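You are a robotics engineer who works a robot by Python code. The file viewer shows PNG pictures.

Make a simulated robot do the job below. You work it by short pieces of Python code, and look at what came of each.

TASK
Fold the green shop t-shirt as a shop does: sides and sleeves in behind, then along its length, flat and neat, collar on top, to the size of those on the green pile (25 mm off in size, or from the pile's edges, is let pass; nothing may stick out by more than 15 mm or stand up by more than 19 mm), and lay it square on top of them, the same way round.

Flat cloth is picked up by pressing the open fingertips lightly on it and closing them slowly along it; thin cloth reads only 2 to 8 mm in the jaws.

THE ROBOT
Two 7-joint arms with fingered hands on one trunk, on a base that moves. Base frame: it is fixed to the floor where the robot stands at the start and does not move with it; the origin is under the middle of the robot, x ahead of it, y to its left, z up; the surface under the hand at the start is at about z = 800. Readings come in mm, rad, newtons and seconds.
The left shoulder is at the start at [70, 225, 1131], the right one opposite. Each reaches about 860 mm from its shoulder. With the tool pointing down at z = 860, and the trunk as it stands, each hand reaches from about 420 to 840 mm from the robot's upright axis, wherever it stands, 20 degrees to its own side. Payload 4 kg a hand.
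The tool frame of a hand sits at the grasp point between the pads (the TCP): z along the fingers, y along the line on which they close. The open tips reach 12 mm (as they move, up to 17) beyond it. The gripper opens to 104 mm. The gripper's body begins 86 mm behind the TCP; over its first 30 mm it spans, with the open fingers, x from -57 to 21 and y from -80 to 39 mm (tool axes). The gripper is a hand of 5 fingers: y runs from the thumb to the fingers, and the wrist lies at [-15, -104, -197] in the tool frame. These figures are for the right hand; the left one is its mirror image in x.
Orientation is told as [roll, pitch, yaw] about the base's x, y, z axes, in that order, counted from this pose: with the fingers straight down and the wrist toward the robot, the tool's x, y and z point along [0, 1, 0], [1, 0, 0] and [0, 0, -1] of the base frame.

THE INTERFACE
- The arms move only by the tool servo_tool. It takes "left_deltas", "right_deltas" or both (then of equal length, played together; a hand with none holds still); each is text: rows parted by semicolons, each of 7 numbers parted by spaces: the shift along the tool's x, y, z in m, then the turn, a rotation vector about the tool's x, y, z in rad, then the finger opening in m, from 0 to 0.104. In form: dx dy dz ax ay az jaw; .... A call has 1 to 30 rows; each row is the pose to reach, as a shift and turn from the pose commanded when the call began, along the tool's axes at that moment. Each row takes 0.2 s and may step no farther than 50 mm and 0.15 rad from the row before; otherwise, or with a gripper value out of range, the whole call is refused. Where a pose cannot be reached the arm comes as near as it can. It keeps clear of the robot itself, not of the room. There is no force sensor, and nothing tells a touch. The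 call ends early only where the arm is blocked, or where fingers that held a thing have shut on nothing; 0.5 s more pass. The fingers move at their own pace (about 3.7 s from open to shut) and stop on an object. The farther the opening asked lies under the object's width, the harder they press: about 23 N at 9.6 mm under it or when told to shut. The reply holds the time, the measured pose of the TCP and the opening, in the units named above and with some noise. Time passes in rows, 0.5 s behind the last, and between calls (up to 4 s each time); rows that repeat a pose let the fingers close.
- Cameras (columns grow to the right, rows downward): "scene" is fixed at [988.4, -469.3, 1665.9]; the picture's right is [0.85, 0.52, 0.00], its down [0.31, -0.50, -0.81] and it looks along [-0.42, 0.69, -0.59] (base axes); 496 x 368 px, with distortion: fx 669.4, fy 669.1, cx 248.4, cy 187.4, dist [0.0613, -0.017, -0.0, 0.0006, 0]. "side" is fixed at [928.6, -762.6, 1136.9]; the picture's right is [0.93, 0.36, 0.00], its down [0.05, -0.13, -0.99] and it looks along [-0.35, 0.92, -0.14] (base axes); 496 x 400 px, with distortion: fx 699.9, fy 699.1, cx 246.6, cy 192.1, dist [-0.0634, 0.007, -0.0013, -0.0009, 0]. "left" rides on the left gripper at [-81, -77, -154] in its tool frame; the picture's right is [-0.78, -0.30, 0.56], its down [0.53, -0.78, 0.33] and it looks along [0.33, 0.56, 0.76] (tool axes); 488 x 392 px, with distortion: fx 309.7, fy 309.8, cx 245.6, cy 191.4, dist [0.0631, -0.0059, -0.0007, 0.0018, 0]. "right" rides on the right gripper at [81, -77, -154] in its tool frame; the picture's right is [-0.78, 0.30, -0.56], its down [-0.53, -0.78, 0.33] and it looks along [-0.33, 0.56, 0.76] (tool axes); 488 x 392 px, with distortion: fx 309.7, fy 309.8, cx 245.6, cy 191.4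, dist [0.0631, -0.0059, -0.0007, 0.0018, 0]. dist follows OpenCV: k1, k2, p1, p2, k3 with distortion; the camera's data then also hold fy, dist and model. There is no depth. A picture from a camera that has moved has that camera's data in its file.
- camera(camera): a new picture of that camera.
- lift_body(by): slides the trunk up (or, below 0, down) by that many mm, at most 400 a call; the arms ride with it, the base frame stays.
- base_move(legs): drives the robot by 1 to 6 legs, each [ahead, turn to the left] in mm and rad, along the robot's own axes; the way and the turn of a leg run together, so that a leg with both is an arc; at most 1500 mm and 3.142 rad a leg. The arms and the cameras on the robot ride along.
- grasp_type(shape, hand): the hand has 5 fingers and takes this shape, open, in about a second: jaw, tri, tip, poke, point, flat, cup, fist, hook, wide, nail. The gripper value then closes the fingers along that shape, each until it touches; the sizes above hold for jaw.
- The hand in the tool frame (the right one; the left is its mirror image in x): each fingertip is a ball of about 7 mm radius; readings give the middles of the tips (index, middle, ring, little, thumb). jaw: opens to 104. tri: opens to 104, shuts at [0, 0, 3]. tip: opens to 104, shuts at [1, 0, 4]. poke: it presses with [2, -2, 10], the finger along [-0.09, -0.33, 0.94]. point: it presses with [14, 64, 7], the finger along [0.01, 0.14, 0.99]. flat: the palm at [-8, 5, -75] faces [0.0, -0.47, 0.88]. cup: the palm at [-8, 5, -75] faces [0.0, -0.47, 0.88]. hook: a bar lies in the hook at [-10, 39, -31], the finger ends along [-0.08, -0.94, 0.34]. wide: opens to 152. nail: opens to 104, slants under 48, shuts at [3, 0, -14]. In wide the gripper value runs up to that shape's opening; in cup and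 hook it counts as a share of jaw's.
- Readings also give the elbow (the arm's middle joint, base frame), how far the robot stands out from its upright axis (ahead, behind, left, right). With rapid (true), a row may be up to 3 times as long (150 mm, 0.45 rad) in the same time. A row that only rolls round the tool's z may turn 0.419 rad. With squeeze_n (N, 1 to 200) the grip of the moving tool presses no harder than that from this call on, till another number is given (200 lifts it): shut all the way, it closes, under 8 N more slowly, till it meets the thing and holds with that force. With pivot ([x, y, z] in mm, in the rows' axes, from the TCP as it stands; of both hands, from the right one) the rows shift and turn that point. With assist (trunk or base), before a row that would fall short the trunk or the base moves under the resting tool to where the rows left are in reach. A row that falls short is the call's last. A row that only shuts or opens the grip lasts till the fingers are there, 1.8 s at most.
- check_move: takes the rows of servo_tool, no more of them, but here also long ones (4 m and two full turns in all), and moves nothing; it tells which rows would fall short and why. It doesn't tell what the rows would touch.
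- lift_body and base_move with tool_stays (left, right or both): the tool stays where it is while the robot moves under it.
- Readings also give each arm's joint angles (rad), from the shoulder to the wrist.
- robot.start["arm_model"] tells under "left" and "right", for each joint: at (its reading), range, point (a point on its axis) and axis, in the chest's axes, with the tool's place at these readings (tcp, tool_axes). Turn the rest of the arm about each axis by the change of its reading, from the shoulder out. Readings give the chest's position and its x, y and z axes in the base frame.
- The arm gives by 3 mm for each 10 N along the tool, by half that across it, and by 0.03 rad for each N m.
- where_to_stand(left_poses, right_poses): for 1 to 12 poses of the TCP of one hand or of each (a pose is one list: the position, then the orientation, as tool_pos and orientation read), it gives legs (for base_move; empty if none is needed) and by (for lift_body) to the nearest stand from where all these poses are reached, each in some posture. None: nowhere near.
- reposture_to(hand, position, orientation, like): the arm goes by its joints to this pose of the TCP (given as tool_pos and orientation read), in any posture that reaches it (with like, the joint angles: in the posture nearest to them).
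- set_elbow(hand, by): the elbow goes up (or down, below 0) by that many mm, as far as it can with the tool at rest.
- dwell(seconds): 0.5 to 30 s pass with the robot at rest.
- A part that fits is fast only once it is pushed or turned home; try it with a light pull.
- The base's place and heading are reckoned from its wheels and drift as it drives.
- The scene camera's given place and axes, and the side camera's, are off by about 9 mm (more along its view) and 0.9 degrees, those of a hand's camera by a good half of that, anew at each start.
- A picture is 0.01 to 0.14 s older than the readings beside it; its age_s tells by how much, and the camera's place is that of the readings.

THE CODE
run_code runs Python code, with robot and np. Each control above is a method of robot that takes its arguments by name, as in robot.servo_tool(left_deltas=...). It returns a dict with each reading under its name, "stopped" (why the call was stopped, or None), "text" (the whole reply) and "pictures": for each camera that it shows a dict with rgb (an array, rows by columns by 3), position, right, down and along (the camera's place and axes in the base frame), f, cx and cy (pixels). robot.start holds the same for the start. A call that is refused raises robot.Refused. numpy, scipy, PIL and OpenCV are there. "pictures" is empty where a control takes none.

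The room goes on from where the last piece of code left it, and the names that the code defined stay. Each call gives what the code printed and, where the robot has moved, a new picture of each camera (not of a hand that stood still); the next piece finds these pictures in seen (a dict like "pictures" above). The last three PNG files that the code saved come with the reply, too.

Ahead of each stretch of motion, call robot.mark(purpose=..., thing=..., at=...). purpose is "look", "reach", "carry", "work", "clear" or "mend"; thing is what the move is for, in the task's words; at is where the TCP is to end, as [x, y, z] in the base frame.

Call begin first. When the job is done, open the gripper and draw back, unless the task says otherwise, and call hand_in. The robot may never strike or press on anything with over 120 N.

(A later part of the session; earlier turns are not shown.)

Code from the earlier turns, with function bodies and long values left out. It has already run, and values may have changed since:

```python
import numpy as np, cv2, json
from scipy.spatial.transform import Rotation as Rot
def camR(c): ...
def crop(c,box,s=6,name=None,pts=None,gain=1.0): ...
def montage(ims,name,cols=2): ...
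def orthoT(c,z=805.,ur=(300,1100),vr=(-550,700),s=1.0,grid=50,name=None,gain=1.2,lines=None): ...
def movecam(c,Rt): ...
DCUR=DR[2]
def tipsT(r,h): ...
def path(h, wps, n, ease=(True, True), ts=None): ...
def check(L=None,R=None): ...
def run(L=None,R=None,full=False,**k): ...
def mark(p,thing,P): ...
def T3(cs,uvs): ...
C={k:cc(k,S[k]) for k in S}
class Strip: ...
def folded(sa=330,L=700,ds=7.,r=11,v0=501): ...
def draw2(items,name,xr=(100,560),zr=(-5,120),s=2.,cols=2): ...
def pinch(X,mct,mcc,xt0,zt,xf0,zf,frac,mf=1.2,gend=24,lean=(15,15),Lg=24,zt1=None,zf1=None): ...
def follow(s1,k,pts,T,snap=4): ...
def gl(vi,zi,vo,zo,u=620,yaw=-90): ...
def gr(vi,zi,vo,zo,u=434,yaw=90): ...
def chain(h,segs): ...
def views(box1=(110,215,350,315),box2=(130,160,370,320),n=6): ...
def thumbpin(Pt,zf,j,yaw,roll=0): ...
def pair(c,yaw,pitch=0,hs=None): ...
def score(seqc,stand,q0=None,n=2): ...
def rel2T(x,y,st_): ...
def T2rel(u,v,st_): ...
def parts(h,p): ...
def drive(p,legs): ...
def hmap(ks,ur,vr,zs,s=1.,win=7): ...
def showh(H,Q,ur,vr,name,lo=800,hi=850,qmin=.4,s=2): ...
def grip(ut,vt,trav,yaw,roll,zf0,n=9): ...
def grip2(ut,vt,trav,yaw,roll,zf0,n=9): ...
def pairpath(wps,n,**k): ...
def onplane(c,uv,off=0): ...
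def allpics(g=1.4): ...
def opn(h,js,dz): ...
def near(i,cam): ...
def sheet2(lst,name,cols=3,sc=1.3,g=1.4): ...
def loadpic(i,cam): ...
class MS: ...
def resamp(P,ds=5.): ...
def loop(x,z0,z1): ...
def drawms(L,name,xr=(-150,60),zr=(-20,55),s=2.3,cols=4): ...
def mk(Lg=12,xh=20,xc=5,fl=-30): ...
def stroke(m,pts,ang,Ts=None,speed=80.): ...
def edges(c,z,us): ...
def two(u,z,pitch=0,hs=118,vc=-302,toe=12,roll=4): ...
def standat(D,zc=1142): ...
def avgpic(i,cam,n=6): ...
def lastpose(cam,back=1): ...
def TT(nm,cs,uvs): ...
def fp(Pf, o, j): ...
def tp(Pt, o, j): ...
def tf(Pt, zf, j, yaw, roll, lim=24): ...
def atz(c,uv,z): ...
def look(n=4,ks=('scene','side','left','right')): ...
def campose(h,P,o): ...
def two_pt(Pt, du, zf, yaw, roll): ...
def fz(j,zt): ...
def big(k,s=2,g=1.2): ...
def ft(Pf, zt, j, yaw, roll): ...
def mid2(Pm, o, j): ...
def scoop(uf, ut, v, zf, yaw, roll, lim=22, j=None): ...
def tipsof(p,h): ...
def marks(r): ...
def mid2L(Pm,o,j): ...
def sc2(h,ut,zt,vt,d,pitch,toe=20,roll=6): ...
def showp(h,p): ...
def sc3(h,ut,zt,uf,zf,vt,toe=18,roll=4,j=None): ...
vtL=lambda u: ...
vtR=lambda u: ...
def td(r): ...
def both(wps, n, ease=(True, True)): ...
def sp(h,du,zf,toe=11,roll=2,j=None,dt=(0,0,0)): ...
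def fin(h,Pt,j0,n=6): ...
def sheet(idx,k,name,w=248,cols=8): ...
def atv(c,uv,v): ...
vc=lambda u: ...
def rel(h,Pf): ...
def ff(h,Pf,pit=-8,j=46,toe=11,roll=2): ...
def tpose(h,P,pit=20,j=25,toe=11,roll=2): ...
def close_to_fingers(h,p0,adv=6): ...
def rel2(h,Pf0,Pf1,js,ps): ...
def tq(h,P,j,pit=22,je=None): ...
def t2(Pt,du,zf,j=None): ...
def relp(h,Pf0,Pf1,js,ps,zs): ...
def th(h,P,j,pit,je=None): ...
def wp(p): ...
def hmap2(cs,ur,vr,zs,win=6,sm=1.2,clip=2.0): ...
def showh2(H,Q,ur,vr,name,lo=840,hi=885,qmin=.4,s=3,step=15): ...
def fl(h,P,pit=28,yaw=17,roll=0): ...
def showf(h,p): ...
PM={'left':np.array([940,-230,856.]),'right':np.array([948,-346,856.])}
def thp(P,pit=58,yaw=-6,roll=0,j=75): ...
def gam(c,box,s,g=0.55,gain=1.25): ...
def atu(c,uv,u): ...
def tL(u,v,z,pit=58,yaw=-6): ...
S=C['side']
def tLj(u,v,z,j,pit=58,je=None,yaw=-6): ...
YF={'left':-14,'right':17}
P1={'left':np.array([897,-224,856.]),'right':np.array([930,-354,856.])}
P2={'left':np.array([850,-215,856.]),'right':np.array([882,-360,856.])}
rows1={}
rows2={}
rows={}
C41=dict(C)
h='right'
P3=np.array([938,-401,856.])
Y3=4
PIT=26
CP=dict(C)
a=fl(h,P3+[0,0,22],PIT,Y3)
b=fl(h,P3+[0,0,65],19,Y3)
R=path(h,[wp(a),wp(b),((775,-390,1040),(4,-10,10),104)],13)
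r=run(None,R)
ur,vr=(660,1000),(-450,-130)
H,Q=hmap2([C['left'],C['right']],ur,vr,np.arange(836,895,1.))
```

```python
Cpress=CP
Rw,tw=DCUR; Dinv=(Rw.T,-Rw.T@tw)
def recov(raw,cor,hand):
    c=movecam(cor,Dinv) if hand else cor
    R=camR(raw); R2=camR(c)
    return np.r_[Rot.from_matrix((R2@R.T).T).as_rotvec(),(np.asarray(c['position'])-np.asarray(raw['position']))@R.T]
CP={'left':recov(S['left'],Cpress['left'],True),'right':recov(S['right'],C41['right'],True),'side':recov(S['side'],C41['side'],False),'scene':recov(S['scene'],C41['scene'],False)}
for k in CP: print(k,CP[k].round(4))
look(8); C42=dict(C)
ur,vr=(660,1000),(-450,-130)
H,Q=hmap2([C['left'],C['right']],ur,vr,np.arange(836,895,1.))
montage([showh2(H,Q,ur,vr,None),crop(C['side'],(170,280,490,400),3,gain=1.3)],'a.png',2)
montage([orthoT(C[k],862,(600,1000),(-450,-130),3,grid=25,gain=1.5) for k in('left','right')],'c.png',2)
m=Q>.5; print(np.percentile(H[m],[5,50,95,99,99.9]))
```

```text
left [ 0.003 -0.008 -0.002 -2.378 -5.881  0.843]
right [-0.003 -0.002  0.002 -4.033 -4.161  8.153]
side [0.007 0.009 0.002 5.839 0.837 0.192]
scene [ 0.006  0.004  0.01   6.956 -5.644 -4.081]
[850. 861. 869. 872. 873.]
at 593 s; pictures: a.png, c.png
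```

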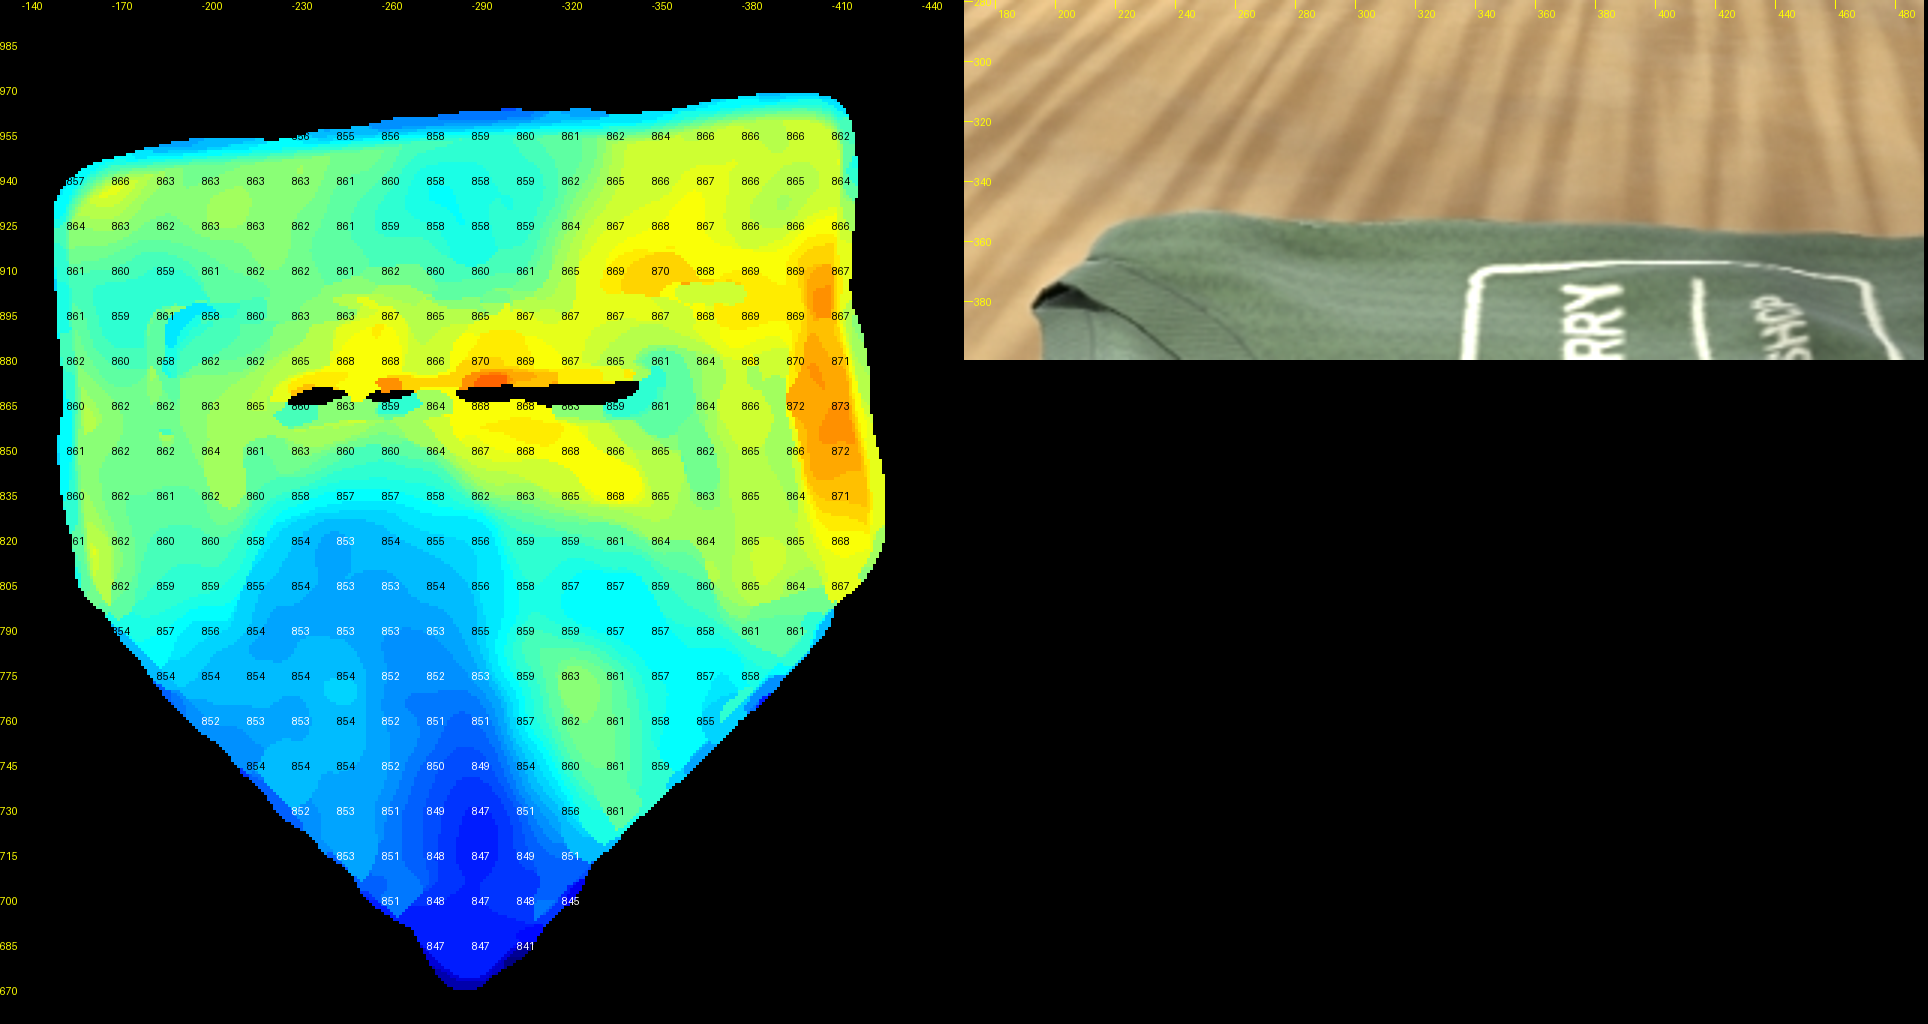

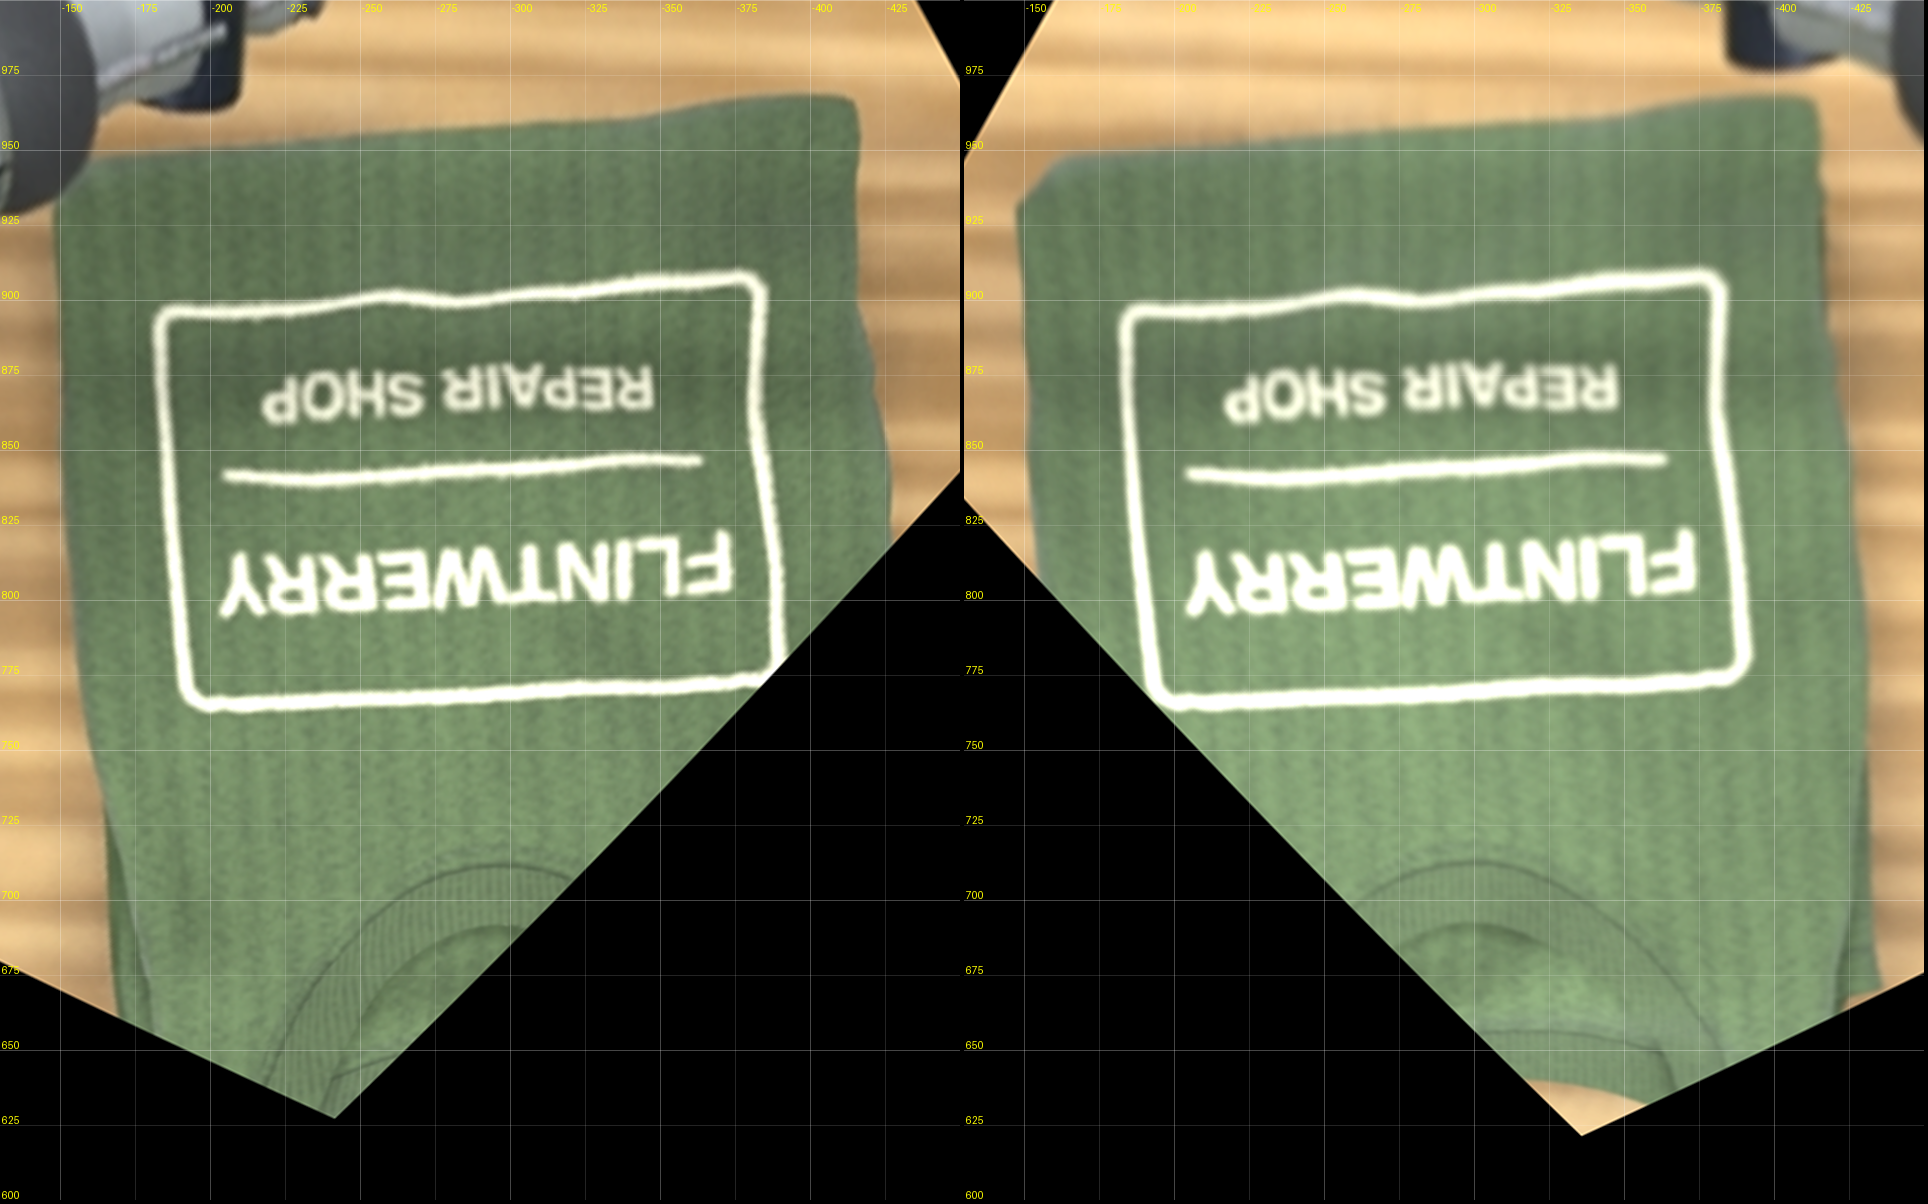

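```python
rows={h:path(h,[((590,-299-s*100,1050),(4*s,-10,10*s),104)],8) for h,s in(('left',-1),('right',1))}
check(rows['left'],rows['right'])
mark('clear','green t-shirt',rows['right'][-1][0])
r=run(rows['left'],rows['right'])
look(8); C43=dict(C)
montage([big('left',2),big('right',2)],'b.png',2)
ur,vr=(570,890),(-460,-140)
H,Q=hmap2([C['left'],C['right']],ur,vr,np.arange(826,895,1.))
montage([showh2(H,Q,ur,vr,None),crop(C['side'],(170,280,490,400),3,gain=1.3)],'a.png',2)
montage([orthoT(C[k],855,(570,900),(-460,-140),3,grid=25,gain=1.6) for k in('left','right')],'c.png',2)
```

```text
left 8 rows, max step 37.1 mm 0.000 rad
right 8 rows, max step 37.1 mm 0.000 rad
every row is in reach
left fingertips at the last pose, as now bent (base frame): [[718.0, -107.0, 1059.0], [727.0, -84.0, 1050.0], [720.0, -62.0, 1054.0], [700.0, -39.0, 1069.0], [683.0, -133.0, 1089.0]]
right fingertips at the last pose, as now bent (base frame): [[742.0, -250.0, 1059.0], [758.0, -267.0, 1050.0], [758.0, -292.0, 1054.0], [747.0, -320.0, 1068.0], [701.0, -237.0, 1089.0]]
t 594.8 stopped None chest [ 103.1 -188.4 1137.7] hd -6.2
  left [ 590.2 -198.7 1049.9] [ -4.1  -9.9 -10. ] gap 0.0 meas-cmd [ 0.2  0.3 -0.1] q [ 1.61  0.5  -1.22  1.93  1.28 -1.74  1.32]
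  right [ 590.  -399.2 1050.1] [  4.  -10.1  10. ] gap 95.8 meas-cmd [-0.  -0.2  0.1] q [ 1.54  0.81 -1.14  1.92  1.4  -1.6   0.81]
at 595 s; pictures: scene, right, left, side, b.png, a.png, c.png
```

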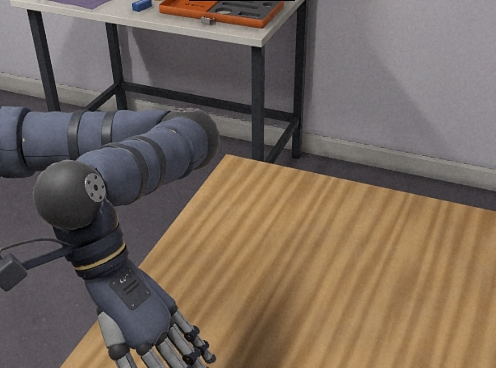

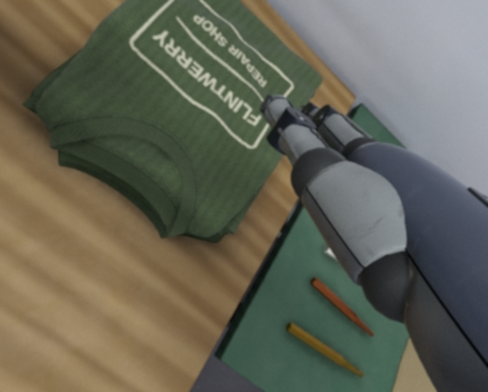

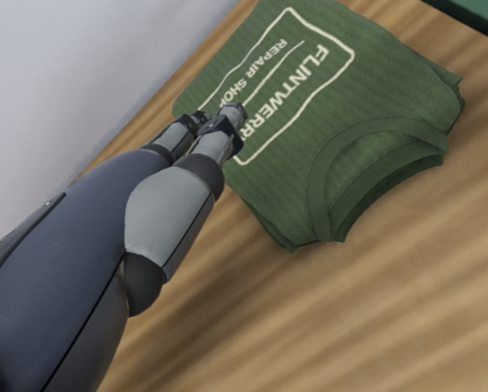

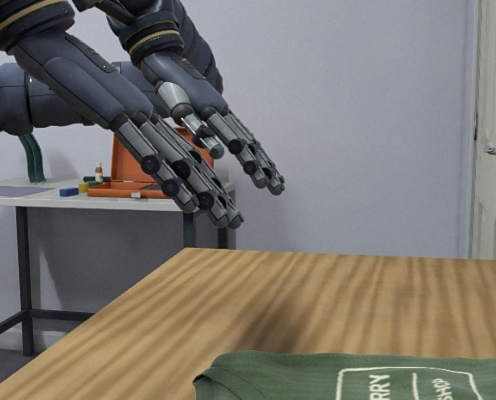

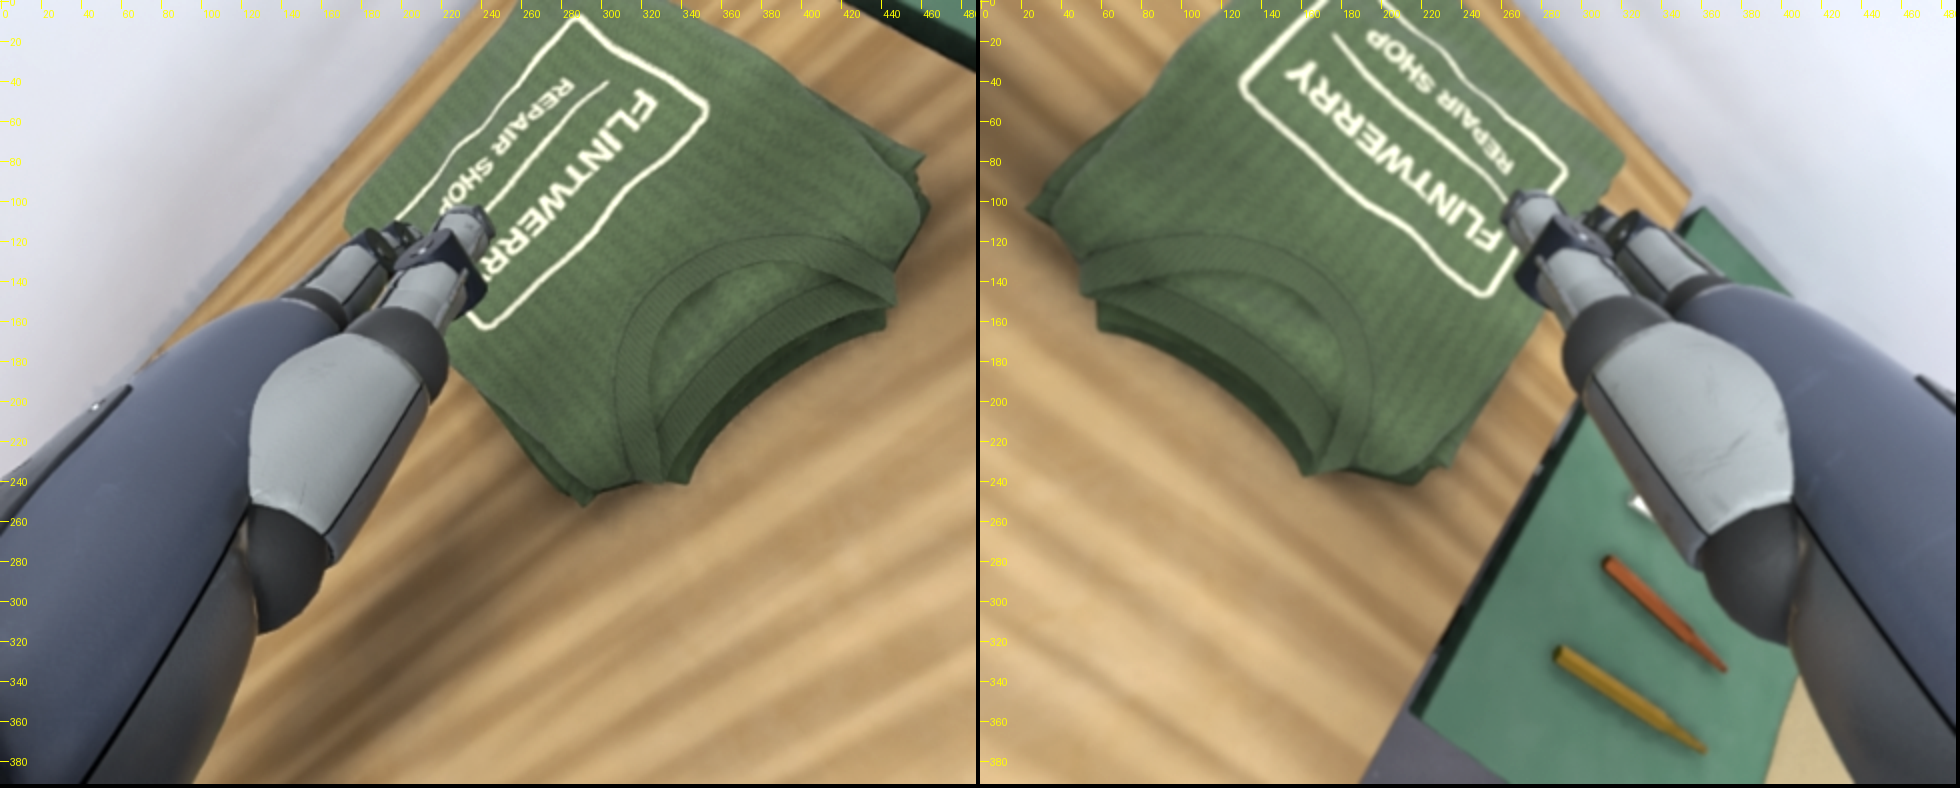

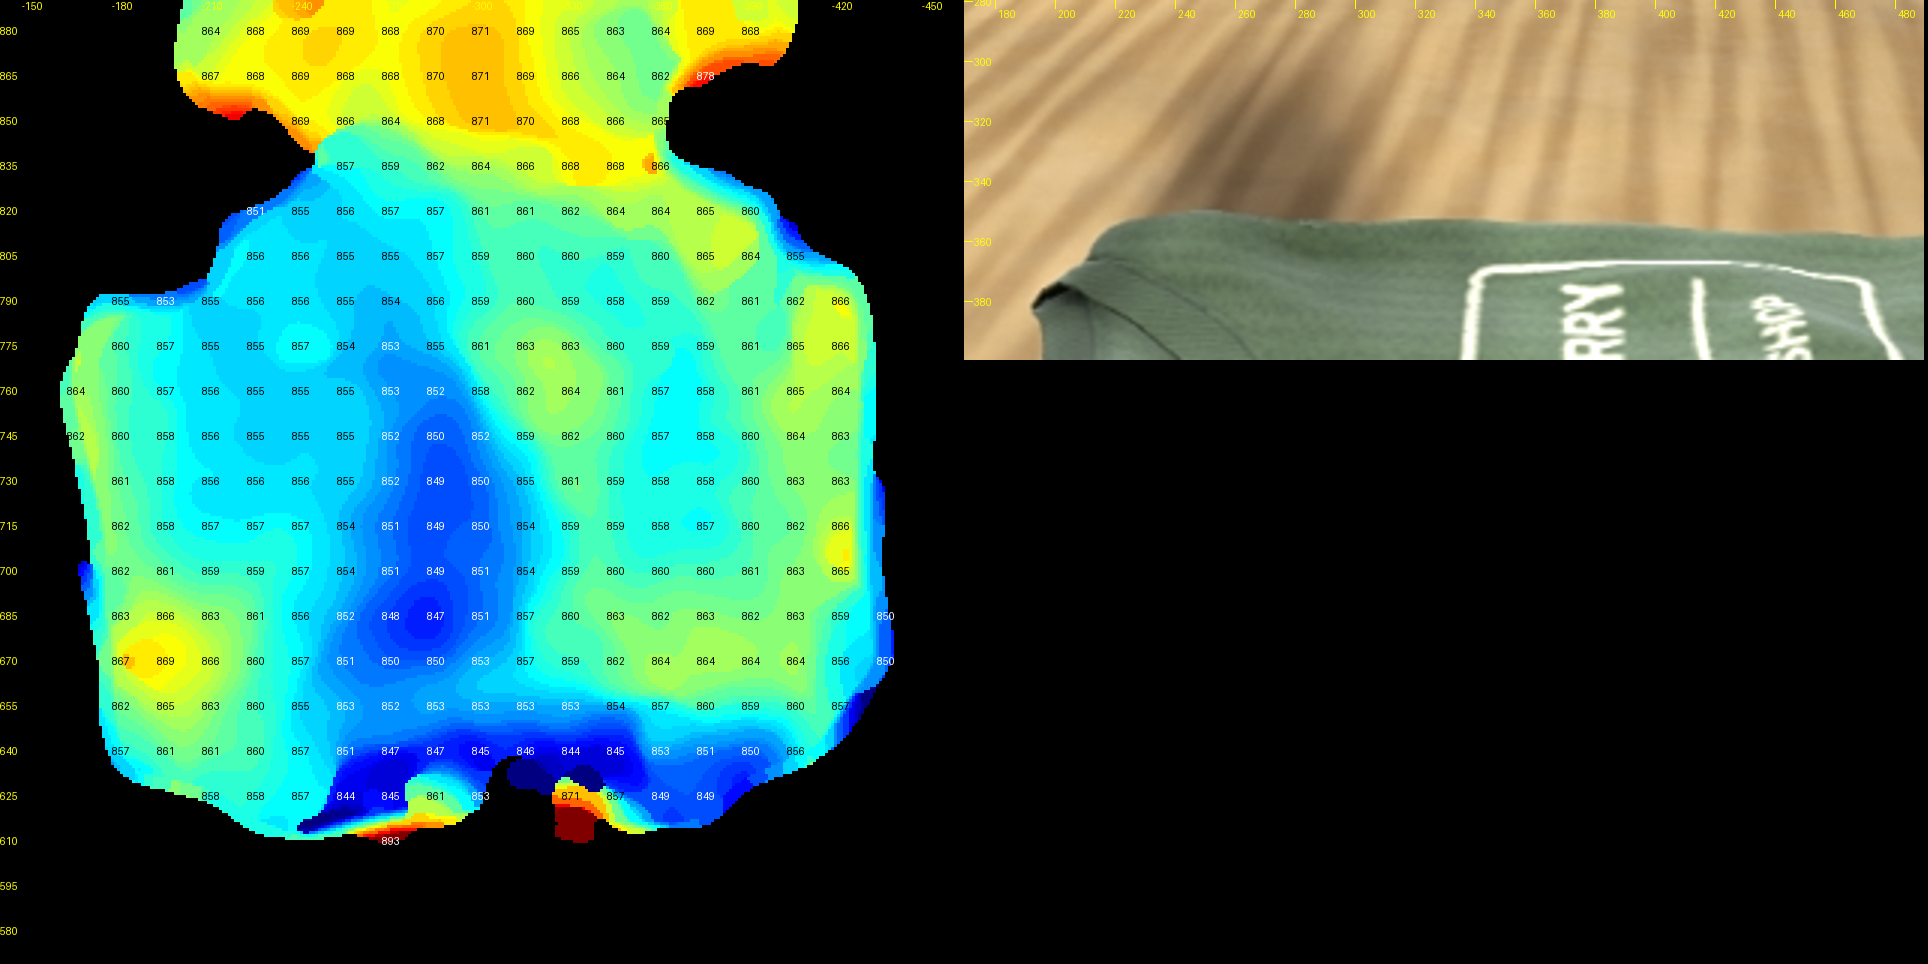

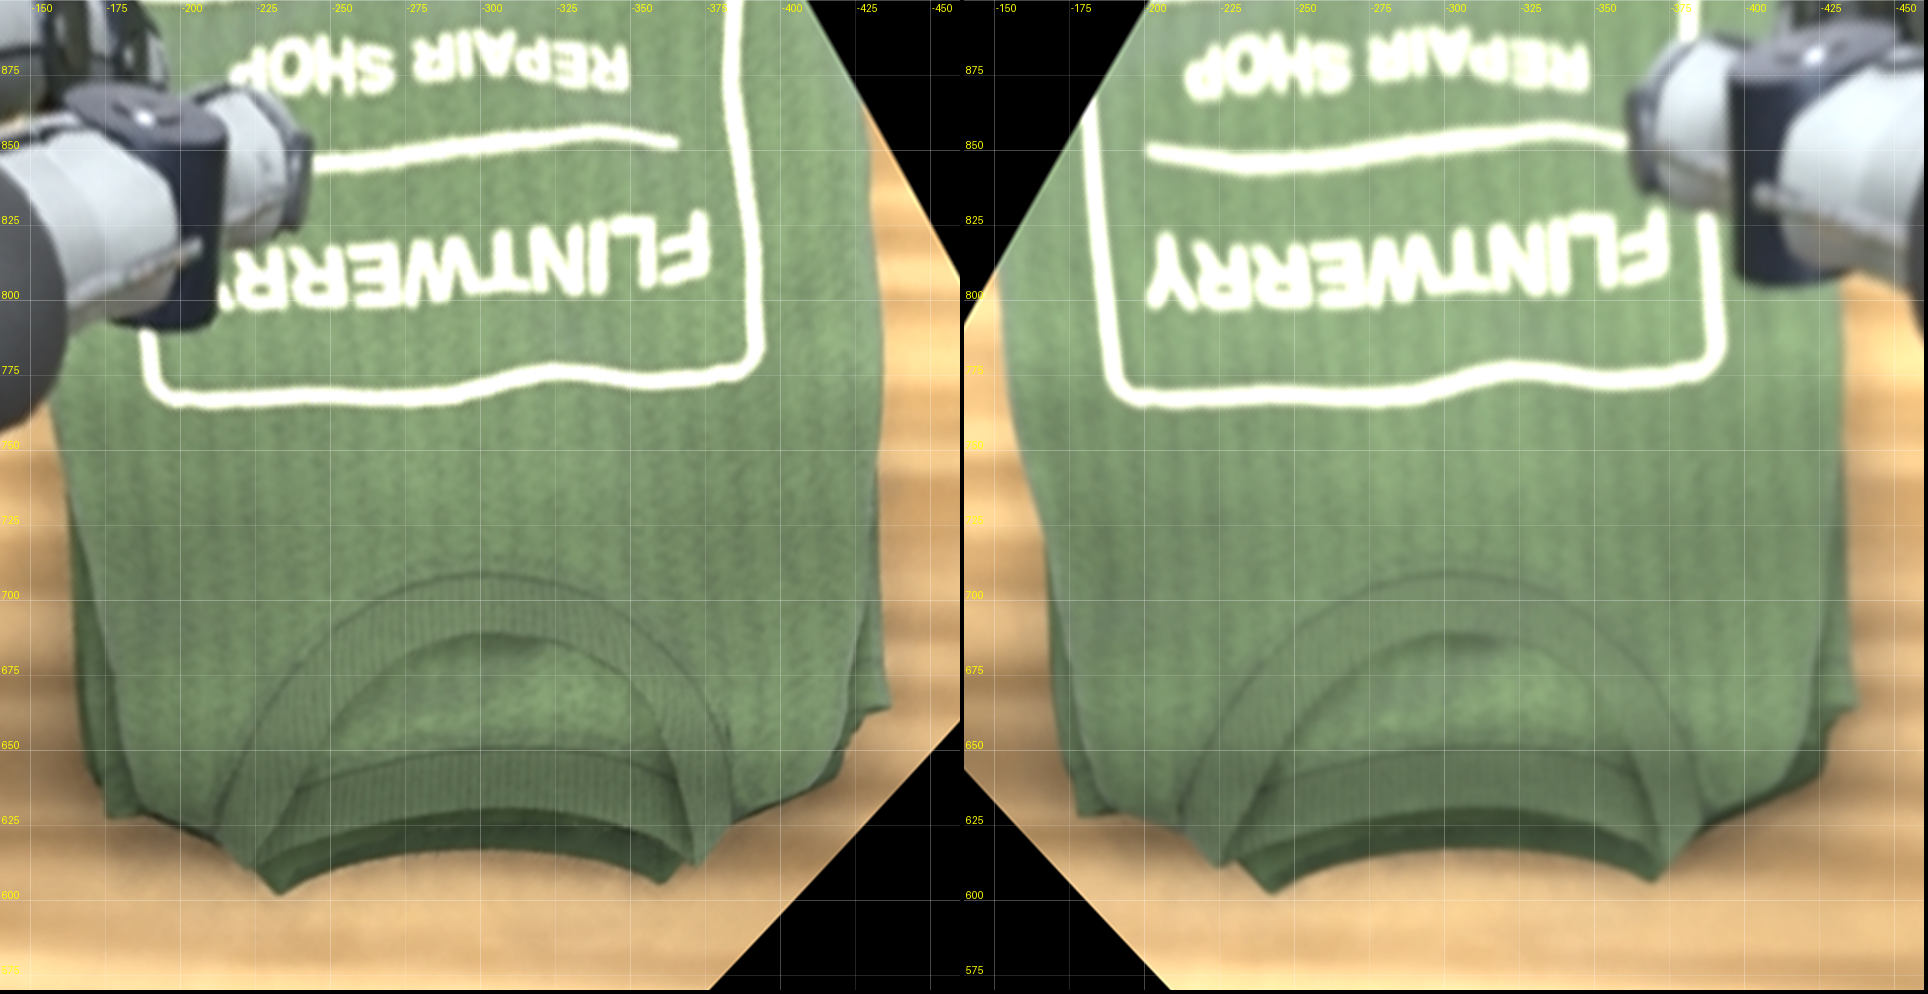

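Request:
hand_in()

```text
Handed in.
```

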